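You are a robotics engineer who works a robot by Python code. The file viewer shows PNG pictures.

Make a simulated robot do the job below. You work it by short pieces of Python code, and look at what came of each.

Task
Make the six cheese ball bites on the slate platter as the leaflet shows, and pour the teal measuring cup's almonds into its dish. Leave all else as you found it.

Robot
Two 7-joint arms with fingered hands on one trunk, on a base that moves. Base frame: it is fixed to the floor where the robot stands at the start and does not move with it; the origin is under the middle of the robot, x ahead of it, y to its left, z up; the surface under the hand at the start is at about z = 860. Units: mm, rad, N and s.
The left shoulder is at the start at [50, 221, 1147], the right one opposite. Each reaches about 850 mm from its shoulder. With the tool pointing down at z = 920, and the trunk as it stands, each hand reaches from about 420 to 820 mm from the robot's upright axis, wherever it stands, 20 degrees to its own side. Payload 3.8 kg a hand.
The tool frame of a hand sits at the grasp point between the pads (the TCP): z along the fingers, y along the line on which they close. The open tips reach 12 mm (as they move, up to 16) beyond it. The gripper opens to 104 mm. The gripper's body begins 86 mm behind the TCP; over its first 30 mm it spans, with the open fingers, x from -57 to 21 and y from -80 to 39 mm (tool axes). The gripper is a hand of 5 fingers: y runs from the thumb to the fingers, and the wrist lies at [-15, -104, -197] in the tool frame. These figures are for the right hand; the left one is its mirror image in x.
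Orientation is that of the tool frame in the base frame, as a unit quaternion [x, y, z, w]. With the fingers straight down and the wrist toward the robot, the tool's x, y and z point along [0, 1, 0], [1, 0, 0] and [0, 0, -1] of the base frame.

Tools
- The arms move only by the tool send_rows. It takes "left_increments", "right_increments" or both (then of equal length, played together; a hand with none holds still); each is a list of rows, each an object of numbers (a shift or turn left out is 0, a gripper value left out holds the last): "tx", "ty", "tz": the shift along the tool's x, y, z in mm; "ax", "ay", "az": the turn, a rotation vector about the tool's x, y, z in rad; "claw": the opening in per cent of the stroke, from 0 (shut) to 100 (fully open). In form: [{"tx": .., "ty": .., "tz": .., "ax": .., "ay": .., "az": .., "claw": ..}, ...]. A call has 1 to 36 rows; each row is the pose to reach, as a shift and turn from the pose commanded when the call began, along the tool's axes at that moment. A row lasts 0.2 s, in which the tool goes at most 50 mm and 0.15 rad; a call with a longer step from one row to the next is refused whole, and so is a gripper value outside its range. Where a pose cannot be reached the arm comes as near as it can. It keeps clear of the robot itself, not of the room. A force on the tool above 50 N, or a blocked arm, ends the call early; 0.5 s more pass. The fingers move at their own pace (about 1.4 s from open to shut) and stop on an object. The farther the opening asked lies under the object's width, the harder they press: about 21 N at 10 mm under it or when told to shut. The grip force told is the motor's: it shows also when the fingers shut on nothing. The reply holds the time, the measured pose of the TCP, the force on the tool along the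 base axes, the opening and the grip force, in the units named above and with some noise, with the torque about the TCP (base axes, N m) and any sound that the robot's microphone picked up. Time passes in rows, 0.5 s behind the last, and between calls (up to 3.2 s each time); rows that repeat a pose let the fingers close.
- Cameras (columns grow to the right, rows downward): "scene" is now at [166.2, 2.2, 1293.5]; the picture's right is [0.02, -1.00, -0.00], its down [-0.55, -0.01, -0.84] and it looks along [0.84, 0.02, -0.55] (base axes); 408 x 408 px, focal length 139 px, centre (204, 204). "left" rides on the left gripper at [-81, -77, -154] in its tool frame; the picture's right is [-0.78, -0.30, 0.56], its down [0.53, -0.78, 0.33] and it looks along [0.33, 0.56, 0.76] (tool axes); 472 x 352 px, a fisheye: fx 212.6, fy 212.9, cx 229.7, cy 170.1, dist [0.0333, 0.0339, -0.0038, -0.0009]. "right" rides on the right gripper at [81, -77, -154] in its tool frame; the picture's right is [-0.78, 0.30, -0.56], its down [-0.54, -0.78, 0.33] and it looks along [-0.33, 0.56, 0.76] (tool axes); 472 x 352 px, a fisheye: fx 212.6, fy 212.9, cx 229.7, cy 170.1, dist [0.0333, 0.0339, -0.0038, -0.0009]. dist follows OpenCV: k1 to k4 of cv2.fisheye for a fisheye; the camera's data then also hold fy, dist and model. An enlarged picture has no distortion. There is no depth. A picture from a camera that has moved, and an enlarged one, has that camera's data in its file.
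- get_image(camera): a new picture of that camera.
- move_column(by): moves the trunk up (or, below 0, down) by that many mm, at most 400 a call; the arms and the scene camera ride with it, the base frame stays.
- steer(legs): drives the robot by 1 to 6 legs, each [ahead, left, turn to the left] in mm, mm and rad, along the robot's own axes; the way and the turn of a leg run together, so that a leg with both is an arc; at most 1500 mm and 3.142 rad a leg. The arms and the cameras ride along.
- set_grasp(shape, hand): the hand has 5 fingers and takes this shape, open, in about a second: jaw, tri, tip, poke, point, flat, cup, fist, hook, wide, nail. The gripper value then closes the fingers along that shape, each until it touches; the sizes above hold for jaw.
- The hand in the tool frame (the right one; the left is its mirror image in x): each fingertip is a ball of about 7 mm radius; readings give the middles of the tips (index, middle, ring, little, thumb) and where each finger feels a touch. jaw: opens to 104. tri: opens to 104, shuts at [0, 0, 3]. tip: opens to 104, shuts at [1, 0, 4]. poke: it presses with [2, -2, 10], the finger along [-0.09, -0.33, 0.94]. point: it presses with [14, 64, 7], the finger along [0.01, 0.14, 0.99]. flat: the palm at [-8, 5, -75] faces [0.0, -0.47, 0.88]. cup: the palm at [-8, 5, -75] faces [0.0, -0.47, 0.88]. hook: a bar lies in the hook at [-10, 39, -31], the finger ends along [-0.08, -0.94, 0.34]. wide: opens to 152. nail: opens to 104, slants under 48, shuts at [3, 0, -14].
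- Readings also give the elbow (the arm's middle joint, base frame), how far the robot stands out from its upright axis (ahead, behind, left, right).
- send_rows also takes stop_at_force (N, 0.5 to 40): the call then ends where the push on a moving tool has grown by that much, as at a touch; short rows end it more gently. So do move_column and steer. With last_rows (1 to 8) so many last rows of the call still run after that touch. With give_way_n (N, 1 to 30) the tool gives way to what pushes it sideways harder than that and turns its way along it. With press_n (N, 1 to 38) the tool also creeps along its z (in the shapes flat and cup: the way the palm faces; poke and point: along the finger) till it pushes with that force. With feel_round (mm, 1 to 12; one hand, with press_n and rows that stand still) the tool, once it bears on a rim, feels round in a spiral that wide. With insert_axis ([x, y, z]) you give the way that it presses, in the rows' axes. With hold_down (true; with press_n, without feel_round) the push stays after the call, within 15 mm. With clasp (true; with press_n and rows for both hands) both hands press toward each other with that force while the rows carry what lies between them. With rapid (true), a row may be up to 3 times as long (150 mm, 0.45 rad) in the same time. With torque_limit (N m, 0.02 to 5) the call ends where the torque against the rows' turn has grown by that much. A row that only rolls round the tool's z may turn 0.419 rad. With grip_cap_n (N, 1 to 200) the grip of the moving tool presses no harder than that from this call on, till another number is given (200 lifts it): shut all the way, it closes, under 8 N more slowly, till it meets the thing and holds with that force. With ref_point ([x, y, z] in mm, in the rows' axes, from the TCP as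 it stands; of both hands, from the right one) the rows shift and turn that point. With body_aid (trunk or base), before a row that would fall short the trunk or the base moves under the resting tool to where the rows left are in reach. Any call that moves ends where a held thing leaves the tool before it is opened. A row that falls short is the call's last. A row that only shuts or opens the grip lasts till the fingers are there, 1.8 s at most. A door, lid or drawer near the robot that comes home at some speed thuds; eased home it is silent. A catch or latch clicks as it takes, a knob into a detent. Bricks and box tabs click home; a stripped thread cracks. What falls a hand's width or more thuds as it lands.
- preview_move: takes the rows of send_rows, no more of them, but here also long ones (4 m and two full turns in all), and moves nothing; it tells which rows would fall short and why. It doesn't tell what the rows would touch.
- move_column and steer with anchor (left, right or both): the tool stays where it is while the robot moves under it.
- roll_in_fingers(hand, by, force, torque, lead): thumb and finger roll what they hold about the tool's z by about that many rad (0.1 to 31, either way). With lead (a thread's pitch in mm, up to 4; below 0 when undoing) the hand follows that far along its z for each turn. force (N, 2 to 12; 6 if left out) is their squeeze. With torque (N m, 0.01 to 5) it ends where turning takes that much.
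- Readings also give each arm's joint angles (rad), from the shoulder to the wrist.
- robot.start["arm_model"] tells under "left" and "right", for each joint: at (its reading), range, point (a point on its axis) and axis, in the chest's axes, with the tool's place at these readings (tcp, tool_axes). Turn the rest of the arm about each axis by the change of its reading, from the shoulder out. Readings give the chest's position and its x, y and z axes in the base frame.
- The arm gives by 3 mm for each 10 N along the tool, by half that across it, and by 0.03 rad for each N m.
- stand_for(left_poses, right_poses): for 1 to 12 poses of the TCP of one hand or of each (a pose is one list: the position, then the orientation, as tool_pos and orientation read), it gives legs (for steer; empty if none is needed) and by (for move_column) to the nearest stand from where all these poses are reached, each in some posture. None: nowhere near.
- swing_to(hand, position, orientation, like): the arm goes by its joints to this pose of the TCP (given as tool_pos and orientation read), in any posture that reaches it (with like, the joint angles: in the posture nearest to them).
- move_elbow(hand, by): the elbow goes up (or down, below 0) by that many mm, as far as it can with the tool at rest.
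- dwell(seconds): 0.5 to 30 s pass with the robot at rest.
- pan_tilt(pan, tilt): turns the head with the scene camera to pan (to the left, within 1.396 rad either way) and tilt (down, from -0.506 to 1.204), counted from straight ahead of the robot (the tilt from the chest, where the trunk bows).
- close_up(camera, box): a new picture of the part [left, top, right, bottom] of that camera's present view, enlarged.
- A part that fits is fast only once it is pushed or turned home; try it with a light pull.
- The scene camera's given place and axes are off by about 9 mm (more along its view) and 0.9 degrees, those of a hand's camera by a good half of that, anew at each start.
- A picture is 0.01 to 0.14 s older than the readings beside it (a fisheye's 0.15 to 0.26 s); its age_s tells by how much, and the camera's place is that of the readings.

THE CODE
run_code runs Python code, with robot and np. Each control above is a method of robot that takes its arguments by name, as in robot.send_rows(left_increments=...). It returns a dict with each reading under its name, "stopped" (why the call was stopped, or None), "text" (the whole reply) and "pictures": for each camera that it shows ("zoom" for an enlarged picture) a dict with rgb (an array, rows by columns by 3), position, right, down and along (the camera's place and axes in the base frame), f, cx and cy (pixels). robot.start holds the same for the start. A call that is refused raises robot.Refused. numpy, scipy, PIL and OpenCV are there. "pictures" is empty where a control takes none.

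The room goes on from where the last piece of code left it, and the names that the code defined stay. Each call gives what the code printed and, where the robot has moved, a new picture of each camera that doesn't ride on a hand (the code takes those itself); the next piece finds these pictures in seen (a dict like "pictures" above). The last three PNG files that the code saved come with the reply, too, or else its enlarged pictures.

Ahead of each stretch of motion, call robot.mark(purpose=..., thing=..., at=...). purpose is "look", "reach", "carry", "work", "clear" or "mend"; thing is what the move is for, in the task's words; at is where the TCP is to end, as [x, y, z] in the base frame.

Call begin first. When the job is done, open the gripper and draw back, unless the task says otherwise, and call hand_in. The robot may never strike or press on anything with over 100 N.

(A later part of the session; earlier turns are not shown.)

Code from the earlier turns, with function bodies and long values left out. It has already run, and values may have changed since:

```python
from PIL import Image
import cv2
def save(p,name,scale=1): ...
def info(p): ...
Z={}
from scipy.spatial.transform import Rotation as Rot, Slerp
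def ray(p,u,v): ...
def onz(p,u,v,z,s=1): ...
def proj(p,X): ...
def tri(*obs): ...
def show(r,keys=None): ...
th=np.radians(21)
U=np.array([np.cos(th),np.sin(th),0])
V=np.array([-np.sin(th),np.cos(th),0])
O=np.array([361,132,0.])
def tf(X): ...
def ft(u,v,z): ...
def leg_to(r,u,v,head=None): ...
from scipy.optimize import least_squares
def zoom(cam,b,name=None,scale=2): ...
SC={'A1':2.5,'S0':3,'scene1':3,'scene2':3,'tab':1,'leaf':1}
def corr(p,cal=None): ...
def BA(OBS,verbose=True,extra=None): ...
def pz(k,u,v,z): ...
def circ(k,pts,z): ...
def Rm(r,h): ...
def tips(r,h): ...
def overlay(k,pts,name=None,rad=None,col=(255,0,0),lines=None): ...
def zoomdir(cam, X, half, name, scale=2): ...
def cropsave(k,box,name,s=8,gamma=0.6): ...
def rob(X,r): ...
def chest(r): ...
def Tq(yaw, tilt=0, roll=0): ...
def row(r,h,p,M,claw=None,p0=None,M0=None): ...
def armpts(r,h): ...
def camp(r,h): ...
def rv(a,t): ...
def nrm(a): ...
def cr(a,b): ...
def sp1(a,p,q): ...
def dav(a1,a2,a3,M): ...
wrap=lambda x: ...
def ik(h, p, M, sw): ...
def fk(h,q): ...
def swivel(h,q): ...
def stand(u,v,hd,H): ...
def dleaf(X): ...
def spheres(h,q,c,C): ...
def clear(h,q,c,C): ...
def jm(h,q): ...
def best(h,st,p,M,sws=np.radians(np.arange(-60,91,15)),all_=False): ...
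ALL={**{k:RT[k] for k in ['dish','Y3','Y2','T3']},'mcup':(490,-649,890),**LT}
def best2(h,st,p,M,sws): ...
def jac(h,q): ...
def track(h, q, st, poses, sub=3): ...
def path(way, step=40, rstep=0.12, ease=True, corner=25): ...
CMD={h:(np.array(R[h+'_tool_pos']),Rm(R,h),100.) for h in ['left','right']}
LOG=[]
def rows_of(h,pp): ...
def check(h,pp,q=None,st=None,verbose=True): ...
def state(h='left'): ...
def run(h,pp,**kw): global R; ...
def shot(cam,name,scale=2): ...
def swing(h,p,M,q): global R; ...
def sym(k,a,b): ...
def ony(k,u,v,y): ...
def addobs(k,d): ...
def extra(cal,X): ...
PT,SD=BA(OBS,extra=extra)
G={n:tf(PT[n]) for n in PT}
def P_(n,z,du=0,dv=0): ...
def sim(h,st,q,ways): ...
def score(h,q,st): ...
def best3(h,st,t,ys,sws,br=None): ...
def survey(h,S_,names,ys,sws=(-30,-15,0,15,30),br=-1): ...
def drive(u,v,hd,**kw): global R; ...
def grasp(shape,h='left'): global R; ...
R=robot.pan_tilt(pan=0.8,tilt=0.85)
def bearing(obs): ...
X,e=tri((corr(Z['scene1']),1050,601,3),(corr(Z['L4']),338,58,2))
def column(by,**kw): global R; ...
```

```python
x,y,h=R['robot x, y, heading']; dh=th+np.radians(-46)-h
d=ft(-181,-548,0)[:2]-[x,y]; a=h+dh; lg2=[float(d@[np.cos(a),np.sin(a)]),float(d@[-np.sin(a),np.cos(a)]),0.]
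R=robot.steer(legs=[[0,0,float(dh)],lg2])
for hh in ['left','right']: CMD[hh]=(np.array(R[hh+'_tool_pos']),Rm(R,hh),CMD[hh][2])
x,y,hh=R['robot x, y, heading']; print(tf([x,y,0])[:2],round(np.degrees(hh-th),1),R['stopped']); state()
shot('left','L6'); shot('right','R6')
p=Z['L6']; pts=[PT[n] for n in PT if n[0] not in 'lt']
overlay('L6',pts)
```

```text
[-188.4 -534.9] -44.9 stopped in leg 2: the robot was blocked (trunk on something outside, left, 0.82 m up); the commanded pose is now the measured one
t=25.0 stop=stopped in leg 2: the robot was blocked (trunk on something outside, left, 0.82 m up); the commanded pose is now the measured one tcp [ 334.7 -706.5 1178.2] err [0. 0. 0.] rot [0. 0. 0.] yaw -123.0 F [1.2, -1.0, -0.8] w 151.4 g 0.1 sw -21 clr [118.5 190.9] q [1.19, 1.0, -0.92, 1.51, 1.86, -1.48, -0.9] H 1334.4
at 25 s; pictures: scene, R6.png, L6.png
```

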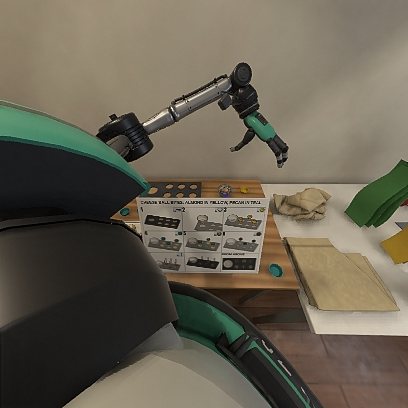

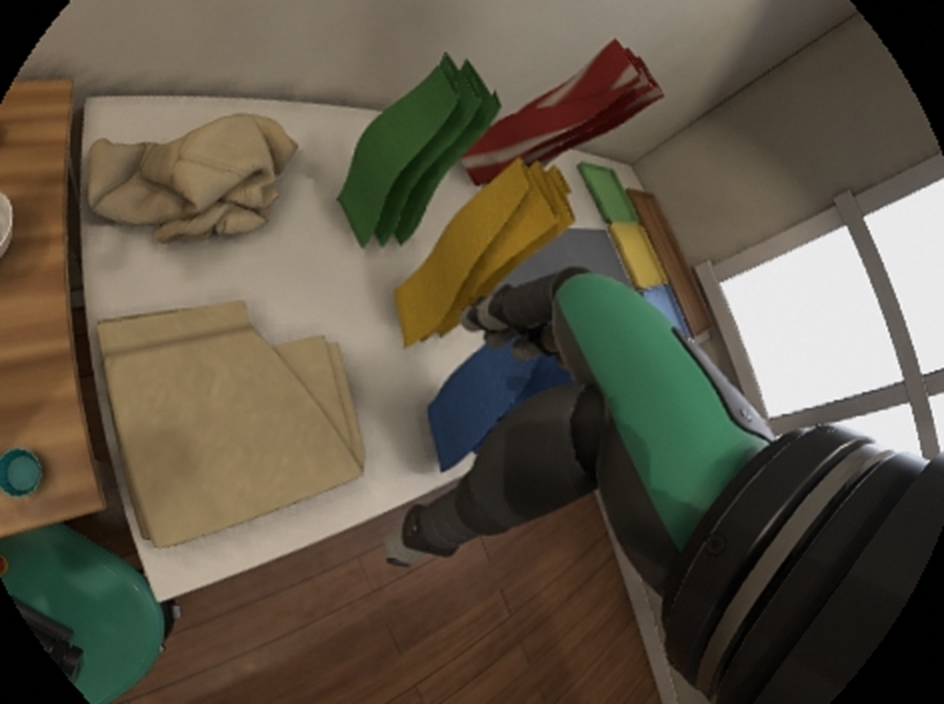

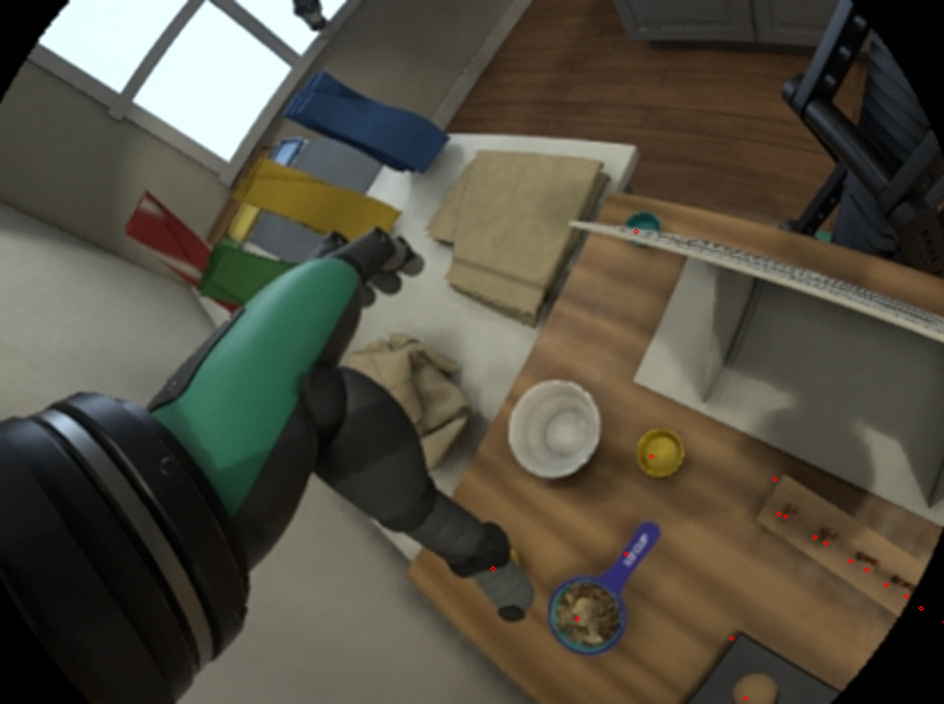

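```python
print(R['text'])
zoom('left',[235,175,365,335],'L6a'); zoom('left',[370,50,472,160],'L6b'); zoom('scene',[125,160,295,300],'S6',2.5); SC['S6']=2.5
overlay('S6',[PT[n] for n in PT])
```

```text
time_s: 25.0
left_tool_pos: [926.6, -407.6, 1178.2]
left_orientation: [0.995, -0.105, -0.001, -0.001]
left_wrist_force: [1.2, -1.0, -0.8]
left_torque: [0.03, 0.0, 0.01]
left_width: 151.4
left_grip_force: 0.1
left_shape: wide
left_fingertips: [[-5.5, 82.5, -14.5], [11.4, 82.9, -11.7], [27.7, 84.4, -17.0], [45.5, 75.7, -34.2], [-0.3, -82.8, -15.1]]
left_joint angles: [1.194, 1.005, -0.918, 1.513, 1.857, -1.48, -0.901]
left_elbow: [727.6, -94.4, 1285.8]
right_tool_pos: [755.3, -897.5, 1223.3]
right_orientation: [0.838, 0.546, -0.001, -0.002]
right_wrist_force: [-0.2, -0.5, -0.7]
right_torque: [0.03, 0.03, -0.01]
right_width: 103.9
right_grip_force: 0.0
right_shape: jaw
right_fingertips: [[5.7, 57.7, 2.7], [-10.1, 59.9, 4.5], [-28.3, 58.9, -0.3], [-42.8, 56.8, -19.3], [0.5, -59.0, 2.1]]
right_joint angles: [1.264, 1.031, -0.932, 1.819, -2.054, 1.461, -2.482]
right_elbow: [353.5, -933.1, 1298.4]
the trunk leant on something, up to 25 N
trunk travel left (down, up): [-405.0, 52.0]
robot x, y, heading: [376.8, -434.9, -0.417]
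stands out: [610.0, 387.0, 528.0, 537.0]
chest position: [350.8, -427.4, 1334.4]
chest axes: [[0.9145, -0.4045, -0.0101], [0.4045, 0.9145, 0.0], [0.0093, -0.0041, 0.9999]]
head pan, tilt: [0.799, 0.848]
stops so far: 2
stopped in leg 2: the robot was blocked (trunk on something outside, left, 0.82 m up); the commanded pose is now the measured one
at 25 s; pictures: L6a.png, L6b.png, S6.png
```

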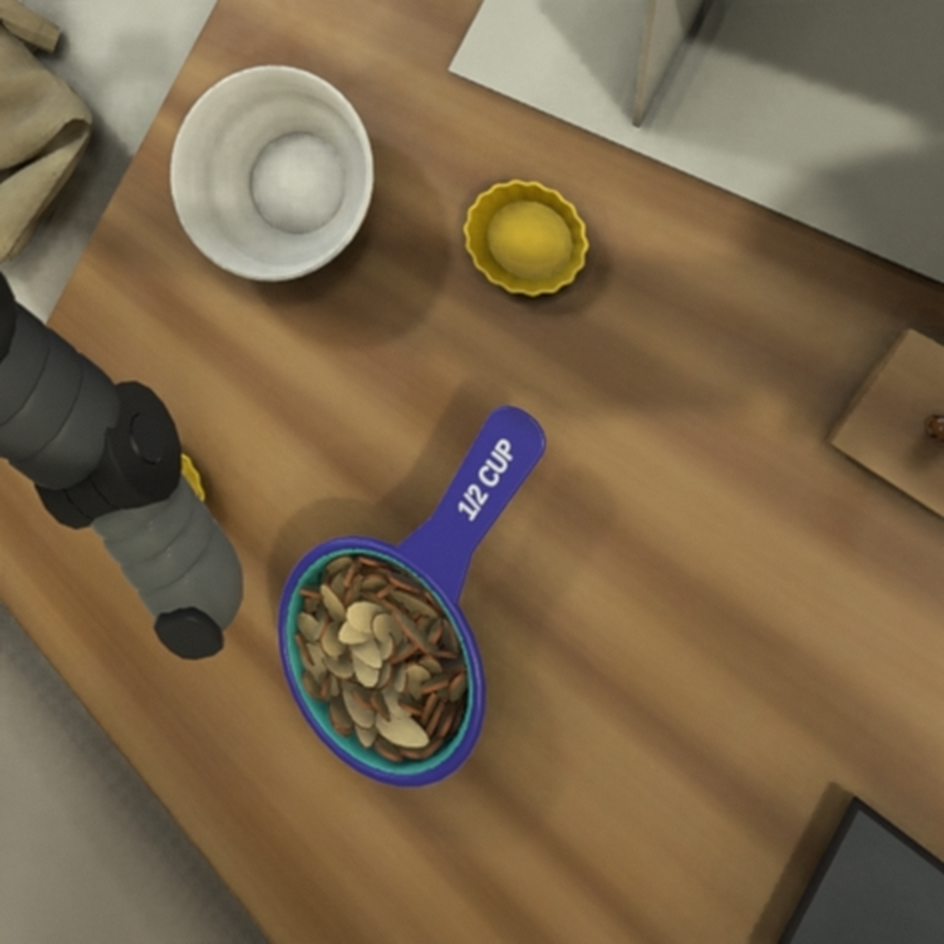

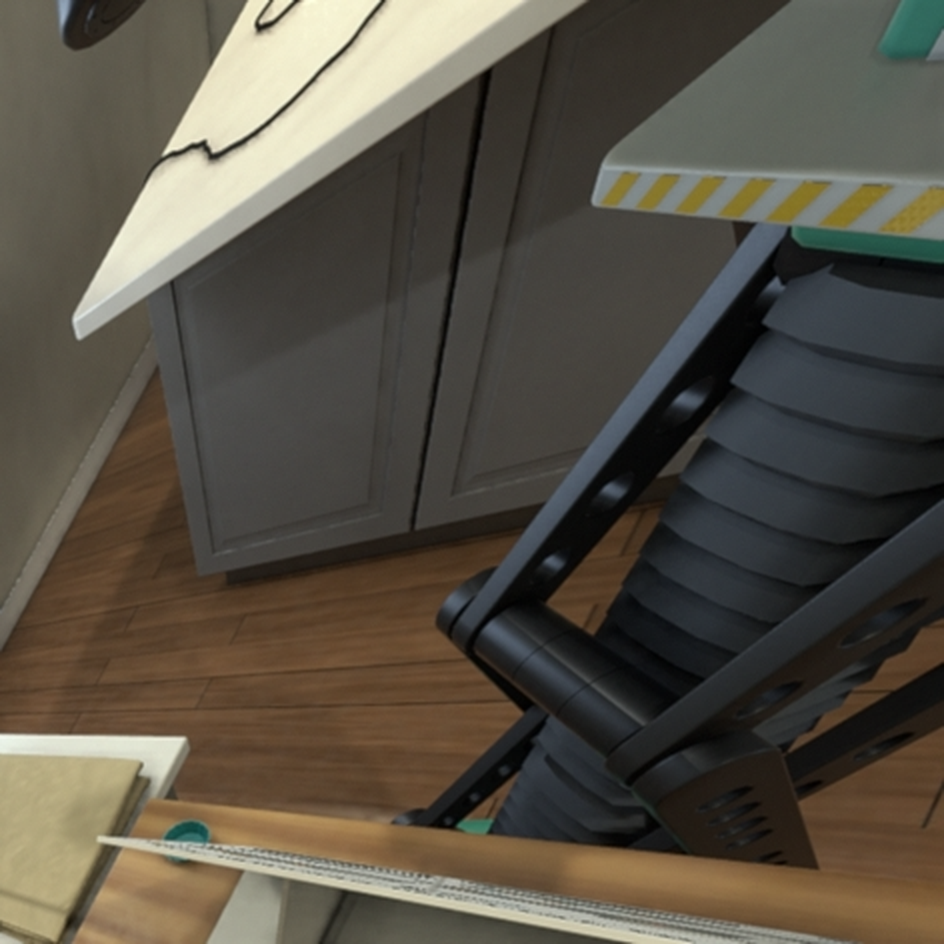

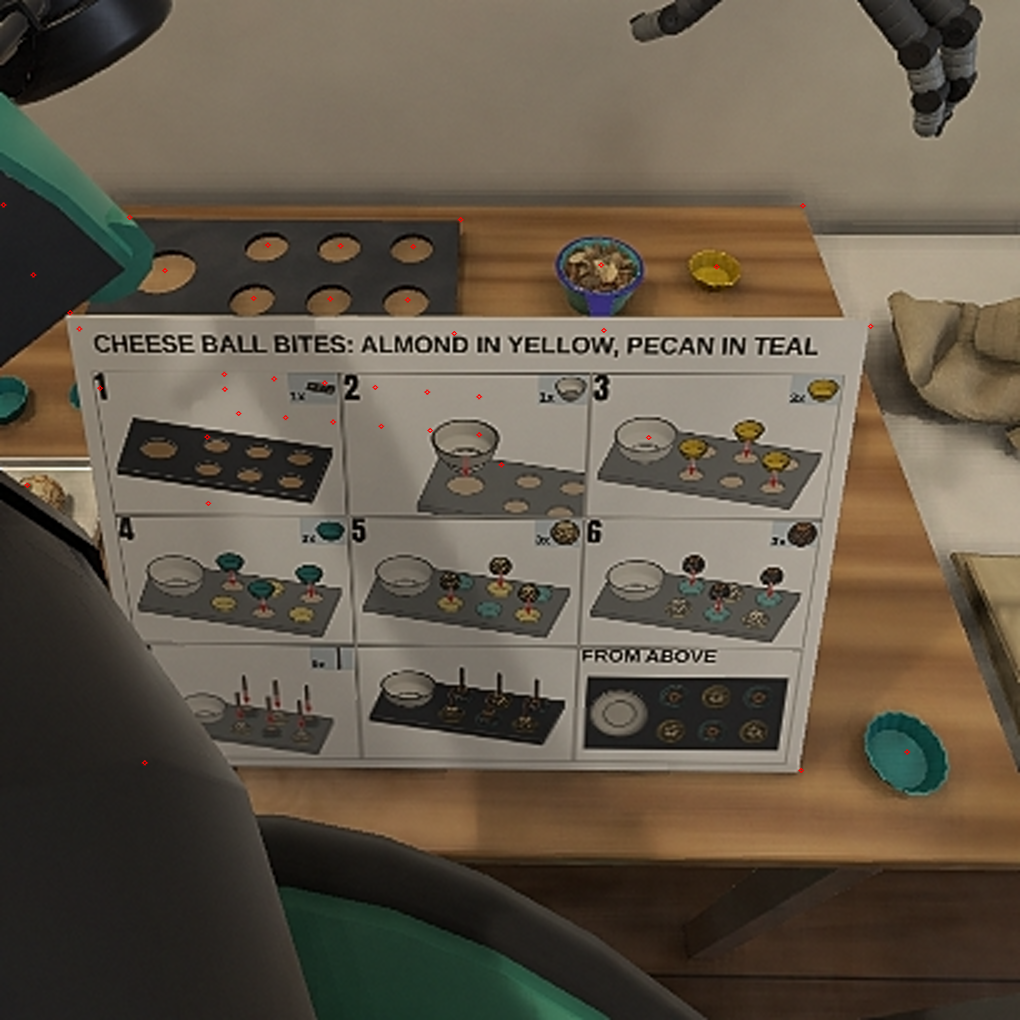

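```python
print(circ('L6a',[(171,175),(272,66),(374,175),(272,281),(200,97),(345,248)],912),circ('L6a',[(464,230),(520,180),(589,245),(533,296)],874))
robot.mark(purpose='mend',thing='trunk clear of the table edge',at=(np.array(R['left_tool_pos'])+[0,0,50]).tolist())
column(50)
print([l for l in R['text'].split('\n') if 'trunk' in l])
print(np.array(R['left_elbow']))
```

```text
(array([ 336.9, -777.9]), np.float64(105.4), array([-0.3, -0.3,  0. , -0. ,  0.5,  0.1])) (array([ 304.8, -672. ]), np.float64(50.6), array([ 0., -0.,  0., -0.]))
t=26.9 stop=the arm was blocked (the scanner: something stands in the trunk's way); the commanded pose is now the measured one tcp [ 333.3 -704.9 1200.2] err [0. 0. 0.] rot [0. 0. 0.] yaw -123.0 F [0.0, 0.5, 0.6] w 151.4 g 0.0 sw -31 clr [111.8 191.9] q [1.05, 0.92, -0.69, 1.51, 1.73, -1.58, -0.88] H 1355.3
[348.2, -425.9, 1355.3] [[0.9145, -0.4045, -0.0041], [0.4045, 0.9145, 0.0], [0.0037, -0.0016, 1.0]] [ -30.1   -3.4 1355.3]
['trunk travel left (down, up): [-426.0, 31.0]', "stopped: the arm was blocked (the scanner: something stands in the trunk's way); the commanded pose is now the measured one"]
[ 729.1 -108.7 1277.5]
at 27 s; pictures: scene
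```

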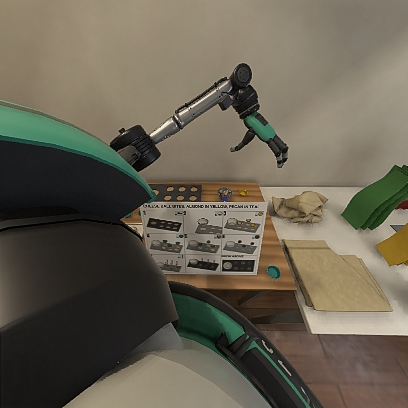

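```python
robot.mark(purpose='mend',thing='trunk clear of the table edge',at=ft(300,-800,1228).tolist())
drive(-210,-572,-56)
print([l for l in R['text'].split('\n') if 'trunk' in l])
if not R['stopped']:
    column(30); print([l for l in R['text'].split('\n') if 'trunk' in l])
```

```text
leg [ 14.6 -40.4  -0.2] -> stand [-216.2 -576.7] -55.9 None
t=28.7 stop=None tcp [ 268.9 -839.2 1201. ] err [0. 0. 0.] rot [0. 0. 0.] yaw -134.2 F [-0.4, 0.2, 0.1] w 151.4 g 0.0 sw -31 clr [111.5 241.1] q [1.05, 0.92, -0.69, 1.51, 1.73, -1.58, -0.88] H 1353.8
['trunk travel left (down, up): [-424.0, 32.0]']
t=29.6 stop=the arm was blocked (the scanner: something stands in the trunk's way); the commanded pose is now the measured one tcp [ 270.1 -837.7 1200.6] err [0. 0. 0.] rot [0. 0. 0.] yaw -134.2 F [0.4, 0.4, 0.8] w 151.4 g 0.1 sw -32 clr [107.4 240.4] q [1.02, 0.9, -0.65, 1.51, 1.71, -1.6, -0.88] H 1355.6
[344.5, -463.1, 1355.6] [[0.8194, -0.5732, -0.0033], [0.5732, 0.8194, -0.0004], [0.003, -0.0015, 1.0]] [ -29.4    4.5 1355.6]
['trunk travel left (down, up): [-425.0, 31.0]', "stopped: the arm was blocked (the scanner: something stands in the trunk's way); the commanded pose is now the measured one"]
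at 30 s; pictures: scene
```

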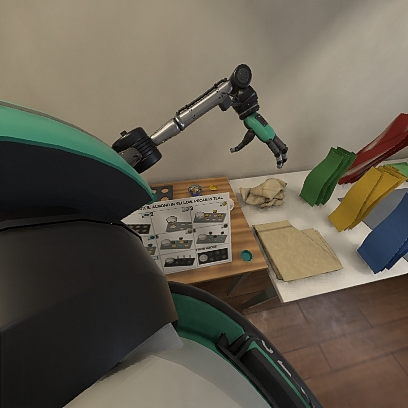

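```python
shot('left','L7'); zoom('left',[360,60,472,200],'L7b'); zoom('right',[0,220,120,350],'R7b')
for n in ['L7b','R7b']:
    a=Z[n]['rgb']/255.; Image.fromarray((a**.6*255).astype(np.uint8)).resize((944,944),Image.LANCZOS).save(n+'.png')
print(R['text'])
```

```text
time_s: 29.6
left_tool_pos: [913.4, -553.3, 1200.6]
left_orientation: [0.98, -0.201, -0.001, 0.0]
left_wrist_force: [0.4, 0.4, 0.8]
left_torque: [0.0, 0.01, -0.02]
left_width: 151.4
left_grip_force: 0.1
left_shape: wide
left_fingertips: [[-5.8, 83.6, -13.9], [11.4, 82.9, -11.7], [27.7, 84.4, -17.0], [45.5, 75.7, -34.2], [-0.3, -82.8, -15.1]]
left_joint angles: [1.025, 0.904, -0.653, 1.506, 1.71, -1.6, -0.878]
left_elbow: [773.4, -226.0, 1274.6]
right_tool_pos: [651.3, -1001.8, 1247.3]
right_orientation: [0.887, 0.462, -0.002, -0.001]
right_wrist_force: [0.0, 0.2, 0.2]
right_torque: [0.03, 0.0, -0.01]
right_width: 103.9
right_grip_force: 0.1
right_shape: jaw
right_fingertips: [[5.7, 57.7, 2.7], [-10.1, 59.9, 4.5], [-28.3, 58.9, -0.3], [-42.8, 56.8, -19.3], [0.5, -59.0, 2.1]]
right_joint angles: [1.267, 1.03, -0.941, 1.813, -2.051, 1.457, -2.482]
right_elbow: [251.1, -958.6, 1321.3]
trunk travel left (down, up): [-425.0, 31.0]
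robot x, y, heading: [366.0, -483.6, -0.609]
stands out: [607.0, 375.0, 515.0, 536.0]
chest position: [344.5, -463.1, 1355.6]
chest axes: [[0.8194, -0.5732, -0.0033], [0.5732, 0.8194, -0.0004], [0.003, -0.0015, 1.0]]
head pan, tilt: [0.799, 0.848]
stops so far: 4
stopped: the arm was blocked (the scanner: something stands in the trunk's way); the commanded pose is now the measured one
at 30 s; pictures: L7.png, L7b.png, R7b.png
```

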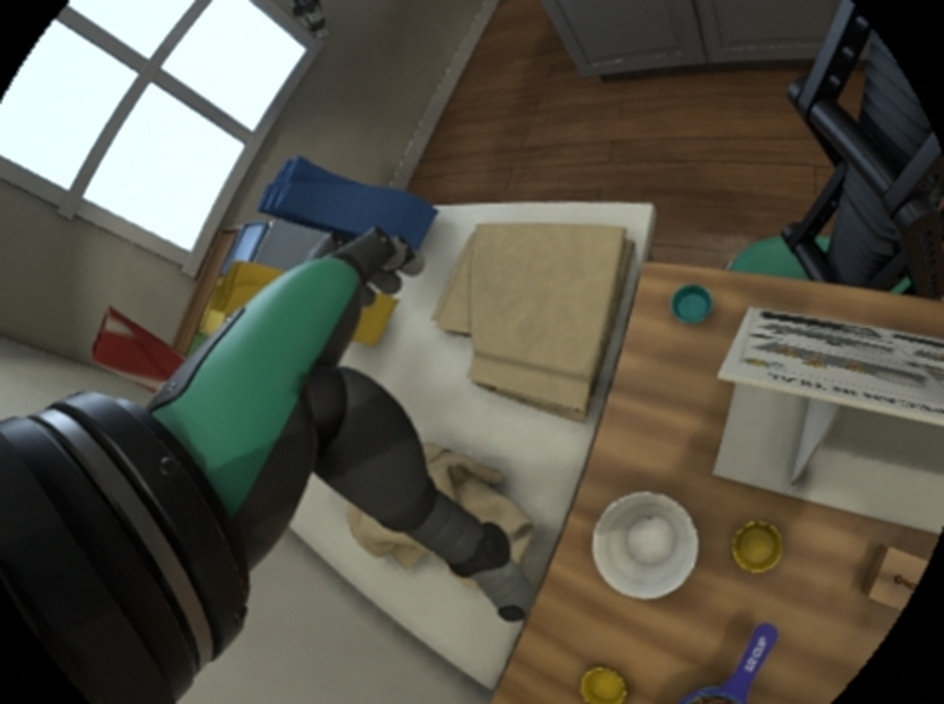

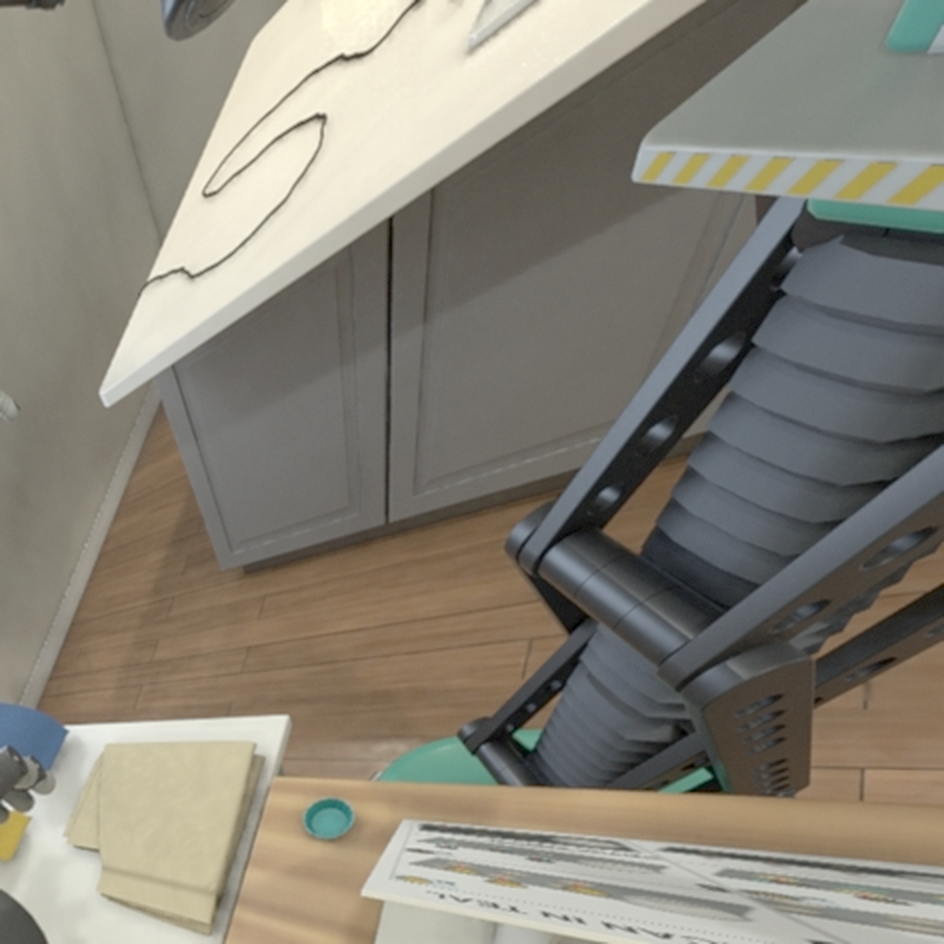

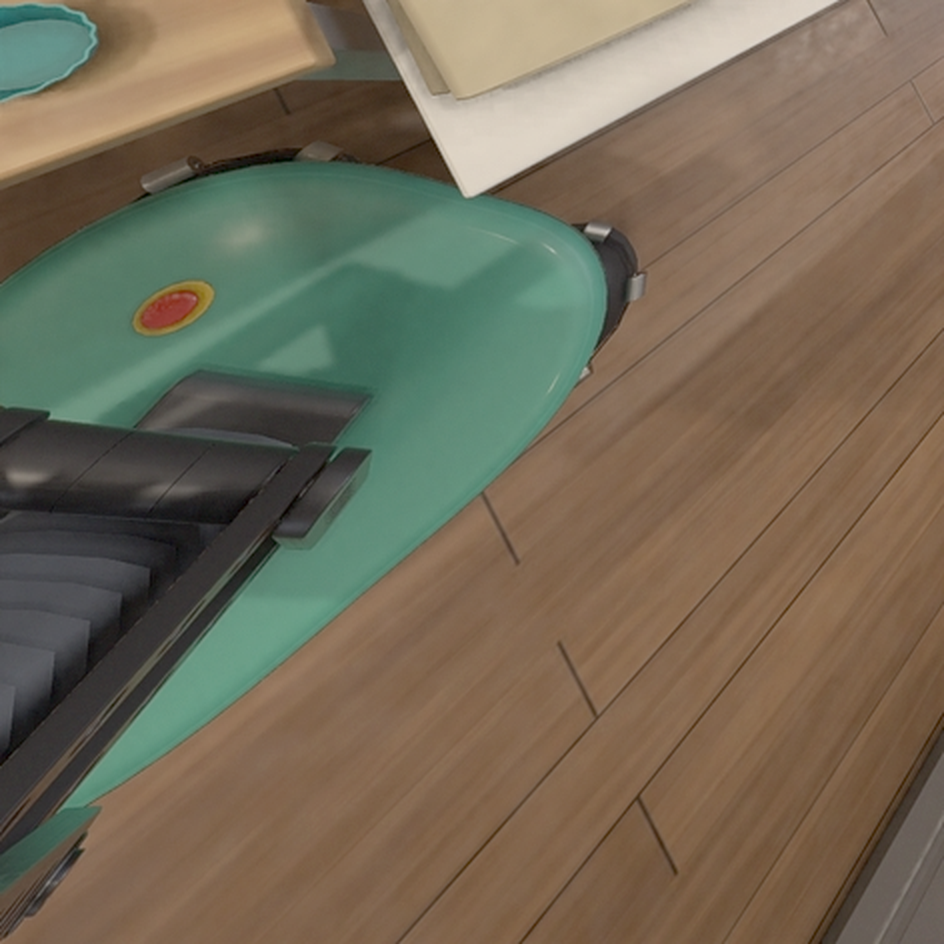

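```python
def elbow(by,h='left'):
    global R
    R=robot.move_elbow(hand=h,by=float(by)); state(h); print('elbow',tf(R[h+'_elbow']))
robot.mark(purpose='reach',thing='dish',at=P_('dish',903).tolist())
elbow(110)
pp=path([CMD['left'],(ft(346,-785,1120),Tq(-128),100),(ft(346,-785,1040),Tq(-125),100)]); check('left',pp)
for b in best('left',chest(R),pp[-1][0],pp[-1][1],sws=np.radians([-60,-45,-30,-15,0,15]),all_=True):
    if b[4][5]<0 and b[4][1]<1.57: print(b[1],round(b[2]),np.round(b[4],2).tolist())
```

```text
t=31.4 stop=None tcp [ 269.8 -838.6 1202.3] err [-0.3 -0.8  1.7] rot [ 2.  -0.4 -0. ] yaw -134.2 F [0.4, 0.6, 0.2] w 151.4 g 0.0 sw 1 clr [136.2 241.2] q [1.75, 1.08, -1.68, 1.5, 2.19, -1.26, -1.01] H 1352.8
elbow [ 269.1 -453.9 1377.9]
rows 7 leaflet 100@6 wall 179 jointmargin 0.62(j5) swivel [2, 3, 4, 6, 8, 10, 11]->11 q [1.47, 1.17, -1.77, 1.36, 2.24, -1.0, -1.3]
0 100 [1.14, 1.16, -1.32, 1.36, 2.05, -1.1, -1.22]
15 100 [1.58, 1.16, -1.92, 1.36, 2.31, -0.97, -1.33]
-15 90 [0.79, 1.08, -0.81, 1.36, 1.82, -1.25, -1.16]
-30 46 [0.6, 0.94, -0.45, 1.36, 1.6, -1.4, -1.14]
-45 1 [0.52, 0.77, -0.19, 1.36, 1.39, -1.55, -1.15]
-60 -36 [0.5, 0.6, 0.02, 1.36, 1.18, -1.7, -1.2]
at 31 s; pictures: scene
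```

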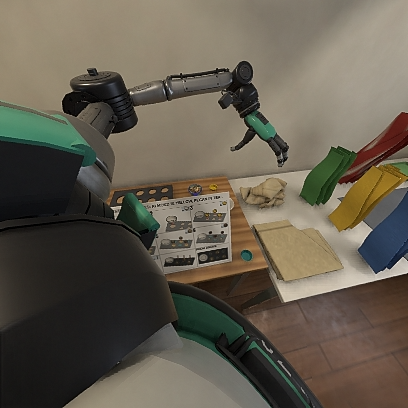

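```python
pp=path([CMD['left'],(ft(346,-785,1105),Tq(-127),100)]); check('left',pp)
print([(b[1],round(b[2])) for b in best('left',chest(R),pp[-1][0],pp[-1][1],sws=np.radians([-60,-45,-30]),all_=True) if b[4][5]<0 and b[4][1]<1.57])
run('left',pp); print(R['text'])
zoomdir('left',ft(346,-760,900),75,'a8')
```

```text
rows 5 leaflet 106@3 wall 178 jointmargin 0.65(j5) swivel [2, 3, 4, 6, 6]->6 q [1.59, 1.2, -1.73, 1.4, 2.21, -1.14, -1.22]
[(-30, 74), (-45, 33), (-60, -6)]
t=33.3 stop=None tcp [ 347.6 -786.4 1108. ] err [ 1.6 -1.4  3. ] rot [ 3.4 -4.5 -1.7] yaw -127.1 F [-0.6, -0.5, -1.2] w 151.4 g 0.1 sw 6 clr [109.1 176.5] q [1.57, 1.19, -1.71, 1.39, 2.2, -1.15, -1.23] H 1355.3
time_s: 33.3
left_tool_pos: [967.3, -477.6, 1108.0]
left_orientation: [0.99, -0.14, 0.002, -0.002]
left_wrist_force: [-0.6, -0.5, -1.2]
left_torque: [-0.01, 0.01, -0.01]
left_width: 151.4
left_grip_force: 0.1
left_shape: wide
left_fingertips: [[-5.8, 83.6, -13.9], [11.4, 82.9, -11.7], [27.7, 84.4, -17.0], [45.5, 75.7, -34.2], [-0.3, -82.8, -15.1]]
left_joint angles: [1.571, 1.192, -1.712, 1.388, 2.201, -1.147, -1.225]
left_elbow: [763.1, -170.3, 1351.6]
right_tool_pos: [651.5, -1001.8, 1245.9]
right_orientation: [0.887, 0.462, -0.001, -0.001]
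right_wrist_force: [-0.8, -0.6, -0.1]
right_torque: [-0.01, 0.01, 0.0]
right_width: 103.9
right_grip_force: 0.1
right_shape: jaw
right_fingertips: [[5.7, 57.7, 2.7], [-10.1, 59.9, 4.5], [-28.3, 58.9, -0.3], [-42.8, 56.8, -19.3], [0.5, -59.0, 2.1]]
right_joint angles: [1.279, 1.033, -0.955, 1.813, -2.046, 1.454, -2.48]
right_elbow: [254.8, -959.8, 1323.0]
left joints allow a turn about the tool's z of: [1.92, -3.84]
trunk travel left (down, up): [-425.0, 31.0]
robot x, y, heading: [366.0, -483.6, -0.609]
stands out: [608.0, 375.0, 540.0, 536.0]
chest position: [344.6, -462.4, 1355.3]
chest axes: [[0.8194, -0.5732, -0.0035], [0.5732, 0.8194, -0.0001], [0.0029, -0.0019, 1.0]]
head pan, tilt: [0.799, 0.848]
stops so far: 4
at 33 s; pictures: scene, a8.png
```

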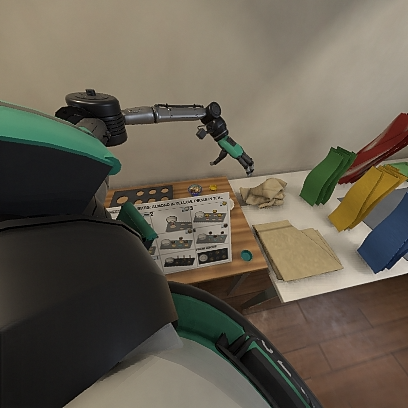

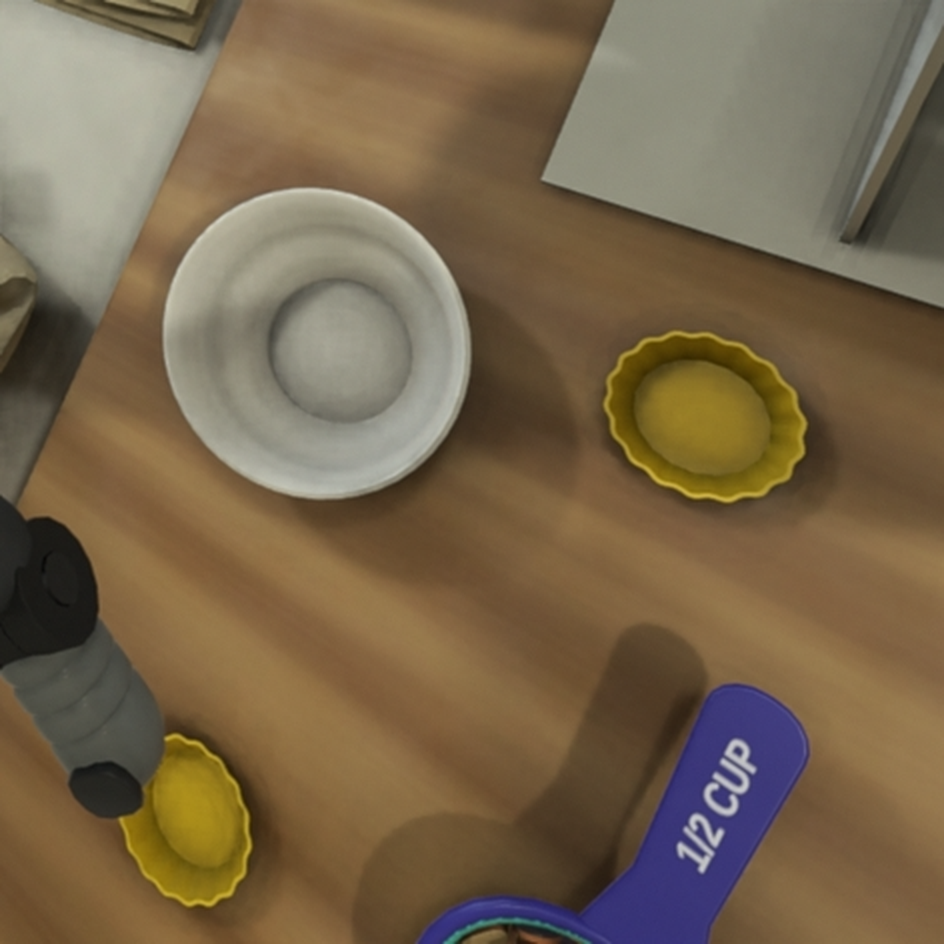

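```python
def samp(im,uv):
    from scipy.ndimage import map_coordinates
    return np.stack([map_coordinates(im[...,i],[uv[...,1]-.5,uv[...,0]-.5],order=1,mode='nearest') for i in range(3)],-1)
def fitc(k,c0,r0,z,w=4,arcs=None,fixr=False,draw=True,name=None,feat=None,it=3):
    # edge fit of a level circle (table coordinates); arcs: list of (deg0,deg1) about +u toward +v
    q=corr(Z[k]); im=cv2.GaussianBlur(Z[k]['rgb'].astype(np.float32),(0,0),.8); c=np.array(c0[:2],float); r=r0
    an=np.radians(np.arange(0,360,3.)) if arcs is None else np.radians(np.concatenate([np.arange(a,b,3.) for a,b in arcs])); D=np.c_[np.cos(an),np.sin(an)]
    for i in range(it):
        ww=w if i==0 else max(1.5,w/2**i); rr=r+np.arange(-ww,ww+.01,.1); P=c+rr[None,:,None]*D[:,None,:]; X=O+P[...,0:1]*U+P[...,1:2]*V+[0,0,z]; uv=proj(q,X); S=samp(im,uv)
        g=np.linalg.norm(np.gradient(S,axis=1),axis=2) if feat is None else -np.gradient(feat(S),axis=1)
        j=g.argmax(1); E=P[np.arange(len(an)),j]; H_,W_=im.shape[:2]; e=uv[np.arange(len(an)),j]; ok=(e[:,0]>2)&(e[:,0]<W_-2)&(e[:,1]>2)&(e[:,1]<H_-2)&(j>0)&(j<len(rr)-1); E=E[ok]
        s=least_squares(lambda x:np.r_[np.linalg.norm(E-x[:2],axis=1)-x[2],(x[2]-r0)*(30 if fixr else 0.01)],[*c,r],loss='cauchy',f_scale=.4); c=s.x[:2]; r=s.x[2]
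    print(f'{k}: centre {np.round(c,1)} dia {2*r:.1f} z {z} inliers {(np.abs(s.fun[:-1])<.7).sum()}/{len(an)}')
    if draw: DR.setdefault(k,[]).append([ft(c[0]+r*np.cos(a),c[1]+r*np.sin(a),z) for a in np.linspace(0,2*np.pi,60)])
    return c
DR={}
def ring(c,r,z): return [ft(c[0]+r*np.cos(a),c[1]+r*np.sin(a),z) for a in np.linspace(0,2*np.pi,60)]
def drawn(k,pts=(),rad=None,name=None): overlay(k,list(pts),name,rad=rad,lines=DR.get(k))
fy=lambda S:(S[...,0]+S[...,1]-2.6*S[...,2])/(S.sum(-1)+10)*100+ (S[...,1]/(S[...,0]+5))*100
ftl=lambda S:(S[...,1]-S[...,0])/(S.sum(-1)+10)*300
fw=lambda S:S[...,2]
print(circ('a8',[(163,340),(312,187),(471,350),(320,499),(210,222),(425,455)],912))
cd=fitc('a8',(345,-785),53,912,w=6,feat=fw)
cy=fitc('a8',G['Y3'],25.5,874,w=5,feat=fy)
cy2=fitc('a8',G['Y2'],25.5,874,w=5,feat=fy)
drawn('a8')
```

```text
(array([ 340. , -783.5]), np.float64(105.9), array([-0.4, -0.2,  0.3,  0.5,  0.4, -0.5]))
a8: centre [ 340.4 -783. ] dia 105.8 z 912 inliers 119/120
a8: centre [ 309.3 -675.4] dia 49.1 z 874 inliers 85/120
a8: centre [ 514.2 -764.8] dia 52.1 z 874 inliers 96/120
at 33 s; pictures: a8.png
```

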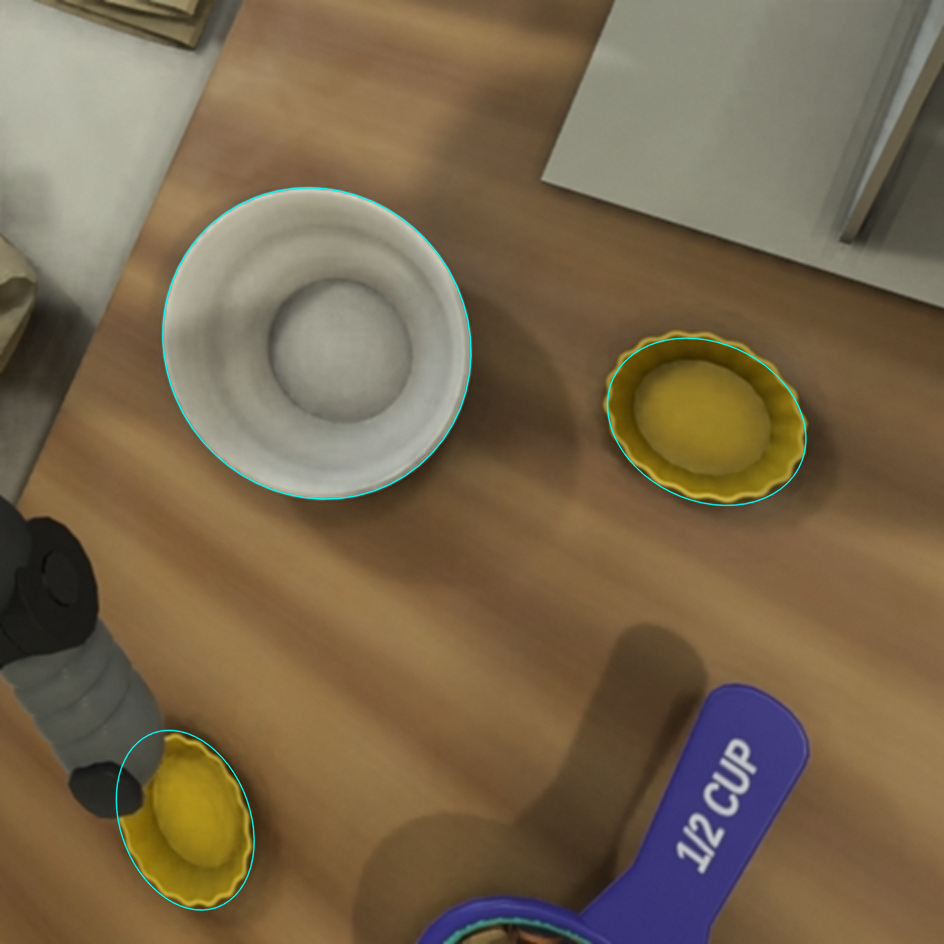

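```python
def run(h,pp,sync=0.7,**kw):
    global R
    q0=np.array(R[h+'_joint angles']); R=robot.send_rows(**{h+'_increments':rows_of(h,pp)},**kw); LOG.append((h,q0,pp,R))
    if R['stopped'] or 'press_n' in kw: CMD[h]=(np.array(R[h+'_tool_pos']),Rm(R,h),pp[-1][2])
    else: CMD[h]=pp[-1]
    state(h)
    if np.linalg.norm(R[h+'_wrist_force'])<2.8 and sync: resync(h,sync)
    for l in R['text'].split('\n'):
        if not any(l.startswith(s) for s in ['time_s','left_','right_','trunk travel','robot x','stands out','chest','head pan','stops so far','left joints allow']): print('   >',l)
    return R
def resync(h,g=0.7):
    p,M,c=CMD[h]; e=Rot.from_matrix(Rm(R,h)@M.T).as_rotvec(); CMD[h]=(p+g*(np.array(R[h+'_tool_pos'])-p),Rot.from_rotvec(e*g*.7).as_matrix()@M,c)
def grip(claw,cap=None,h='left',n=1,**kw):
    p,M,_=CMD[h]
    if cap: kw['grip_cap_n']=cap
    run(h,[(p,M,claw)]*n,**kw); print('tips',R[h+'_fingertips'])
resync('left')
def tcp_for(obj,M,off): return np.array(obj)-M@np.array(off,float)
M=Tq(-125); pg=tcp_for(ft(340.6,-783,902),M,[5,0,0])
pp=path([CMD['left'],(pg+[0,0,60],M,92),(pg,M,88)]); check('left',pp)
run('left',pp); print(R['left_fingertips'])
zoomdir('left',ft(340,-783,900),120,'a9'); DR['a9']=[ring((340.6,-783),53,912)]; drawn('a9',tips(R,'left'),7)
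```

```text
rows 7 leaflet 64@6 wall 179 jointmargin 0.47(j5) swivel [7, 10, 12, 15, 17, 18, 19]->19 q [1.16, 0.99, -1.75, 1.11, 2.39, -0.83, -1.58]
t=35.2 stop=None tcp [ 332.4 -779.2  901.5] err [-4.1  0.9 -0.5] rot [ 2.7  5.7 -0.1] yaw -125.0 F [-0.7, 0.4, 0.7] w 134.1 g 0.1 sw 19 clr [ 59.7 201.7] q [1.16, 0.99, -1.74, 1.12, 2.39, -0.83, -1.57] H 1354.6
[[-6.1, 71.8, -5.8], [11.5, 74.5, -6.6], [26.7, 74.9, -8.8], [42.4, 68.0, -26.7], [-0.3, -72.9, -5.5]]
at 35 s; pictures: scene, a9.png
```

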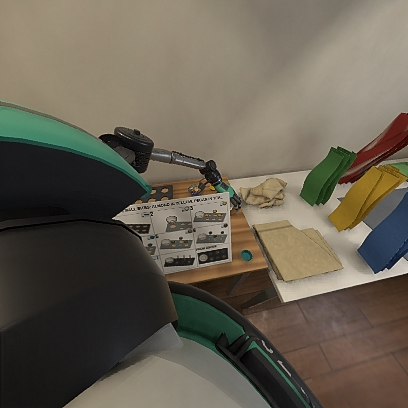

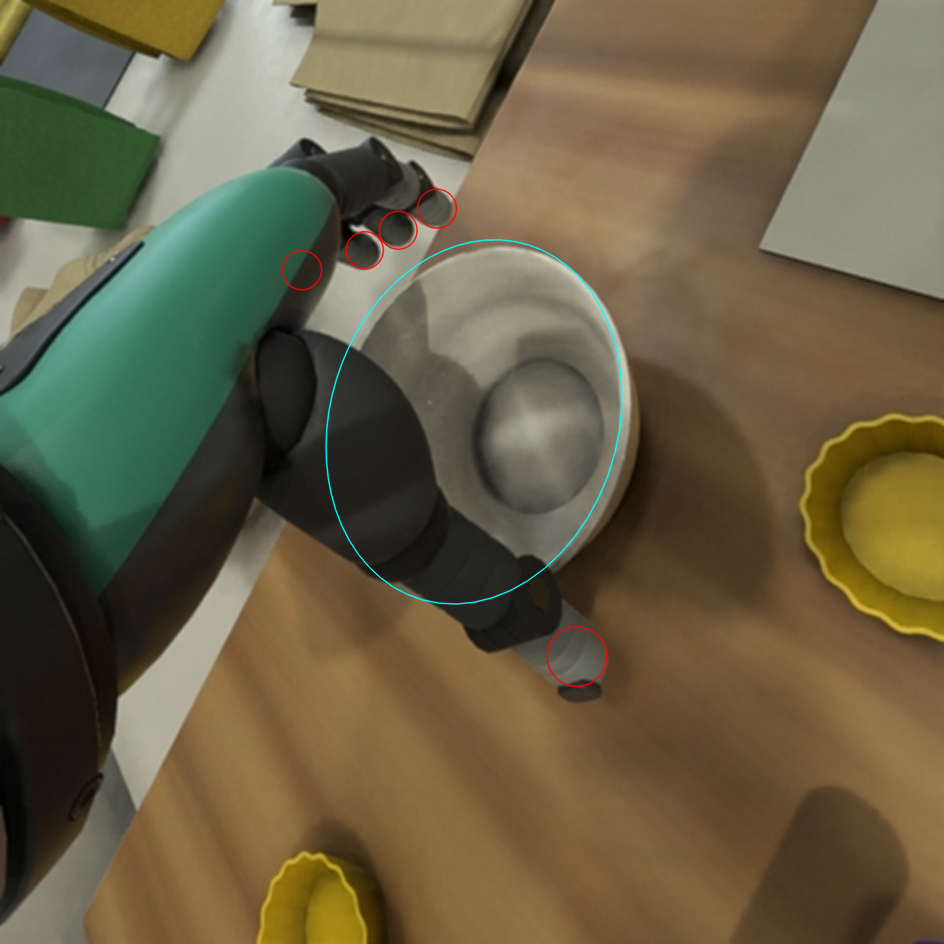

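```python
pg2=pg+[0,0,-2]
run('left',[(pg2,M,80)],sync=0,grip_cap_n=9) if False else None
run('left',[(pg2,M,82),(pg2,M,70),(pg2,M,55),(pg2,M,50),(pg2,M,50)],grip_cap_n=9); print(R['left_fingertips'])
zoomdir('left',ft(340,-783,900),100,'a10'); cd=fitc('a10',(340,-783),53,912,w=6,feat=fw,arcs=[(100,300)]); drawn('a10',tips(R,'left'),7)
```

```text
t=37.5 stop=None tcp [ 337.1 -782.2  902.1] err [ 0.6 -2.1  2.1] rot [-4.7 -5.5 -0.1] yaw -125.0 F [-0.7, 0.1, 3.0] w 105.6 g 9.2 sw 18 clr [ 62.3 199.4] q [1.15, 0.99, -1.74, 1.11, 2.39, -0.83, -1.58] H 1354.6
    left_touch : [[-5.5, 49.8, -8.6], None, None, None, [-0.4, -52.5, -10.9]]
[[-5.9, 58.0, 3.0], [10.6, 55.9, 4.1], [27.1, 53.4, -1.0], [44.0, 52.5, -17.5], [0.2, -58.2, 1.2]]
a10: centre [ 337.5 -783.7] dia 102.4 z 912 inliers 50/67
at 37 s; pictures: scene, a10.png
```

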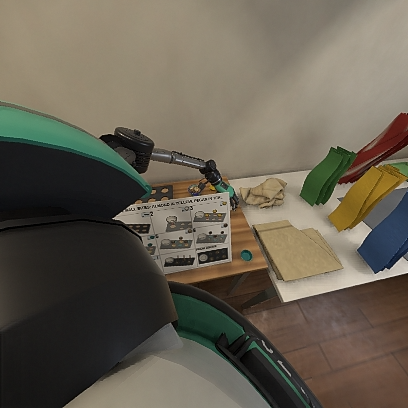

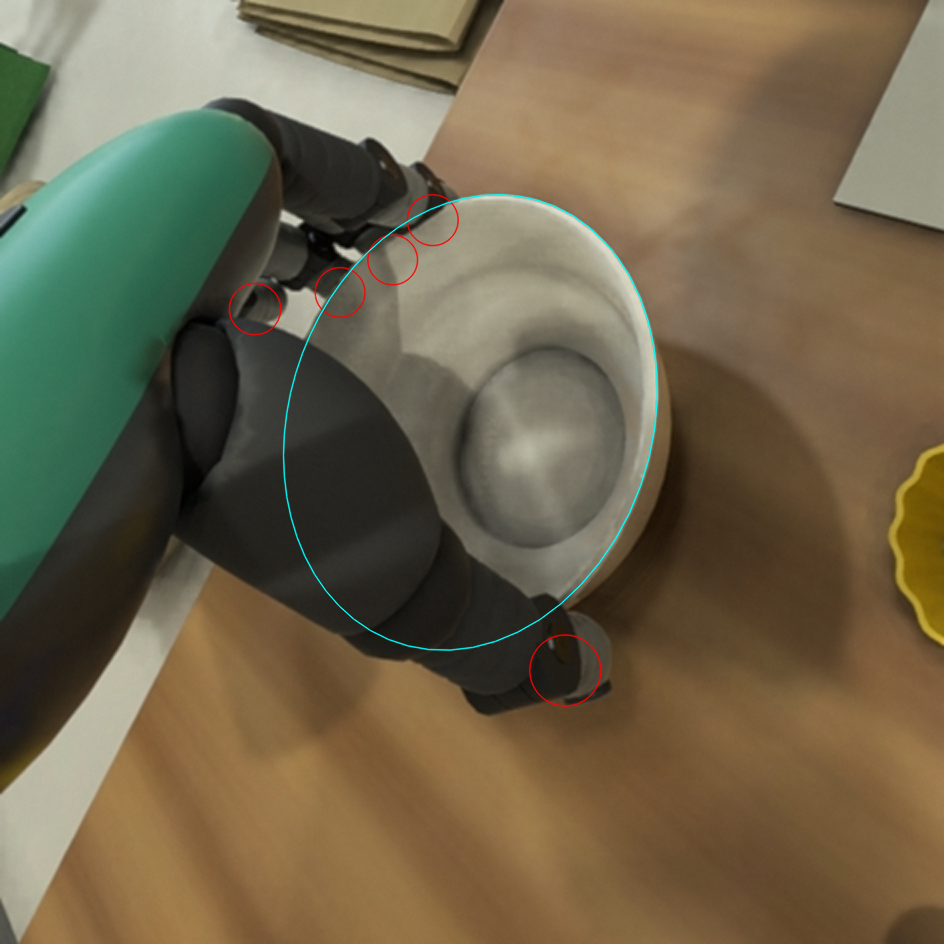

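```python
robot.mark(purpose='carry',thing='dish',at=P_('big',910).tolist())
p0=CMD['left'][0]
pp=[(p0+[0,0,4],M,50),(p0+[0,0,14],M,50)]+path([(p0+[0,0,14],M,50),(p0+[0,0,70],M,50),(ft(375,-740,1010),Tq(-115),50)],step=32); check('left',pp)
run('left',pp); print(R['left_fingertips'],R['left_torque'])
zoom('left',[170,110,350,290],'a11'); shot('scene','s11',3); zoomdir('scene',np.array(R['left_tool_pos']),36,'s11z')
```

```text
rows 8 leaflet 64@0 wall 170 jointmargin 0.47(j5) swivel [18, 18, 17, 16, 15, 15, 14, 14]->14 q [1.38, 1.27, -1.77, 1.37, 2.27, -0.89, -1.29]
t=39.5 stop=None tcp [ 377.7 -740.1 1008.9] err [ 2.7 -0.1 -1.1] rot [-0.2 -6.  -2.2] yaw -115.1 F [0.3, -0.6, -0.9] w 95.8 g 8.9 sw 14 clr [102.3 169.6] q [1.37, 1.28, -1.75, 1.37, 2.26, -0.89, -1.29] H 1355.5
    left_touch : [[-5.1, 51.4, -8.2], None, [25.1, 49.3, -6.0], None, [0.6, -51.0, -10.1]]
[[-5.7, 59.1, 3.6], [10.6, 55.9, 4.1], [27.4, 53.2, -0.6], [44.0, 52.5, -17.5], [-0.4, -57.5, 2.2]] [0.04, -0.02, 0.01]
at 39 s; pictures: scene, a11.png, s11.png, s11z.png
```

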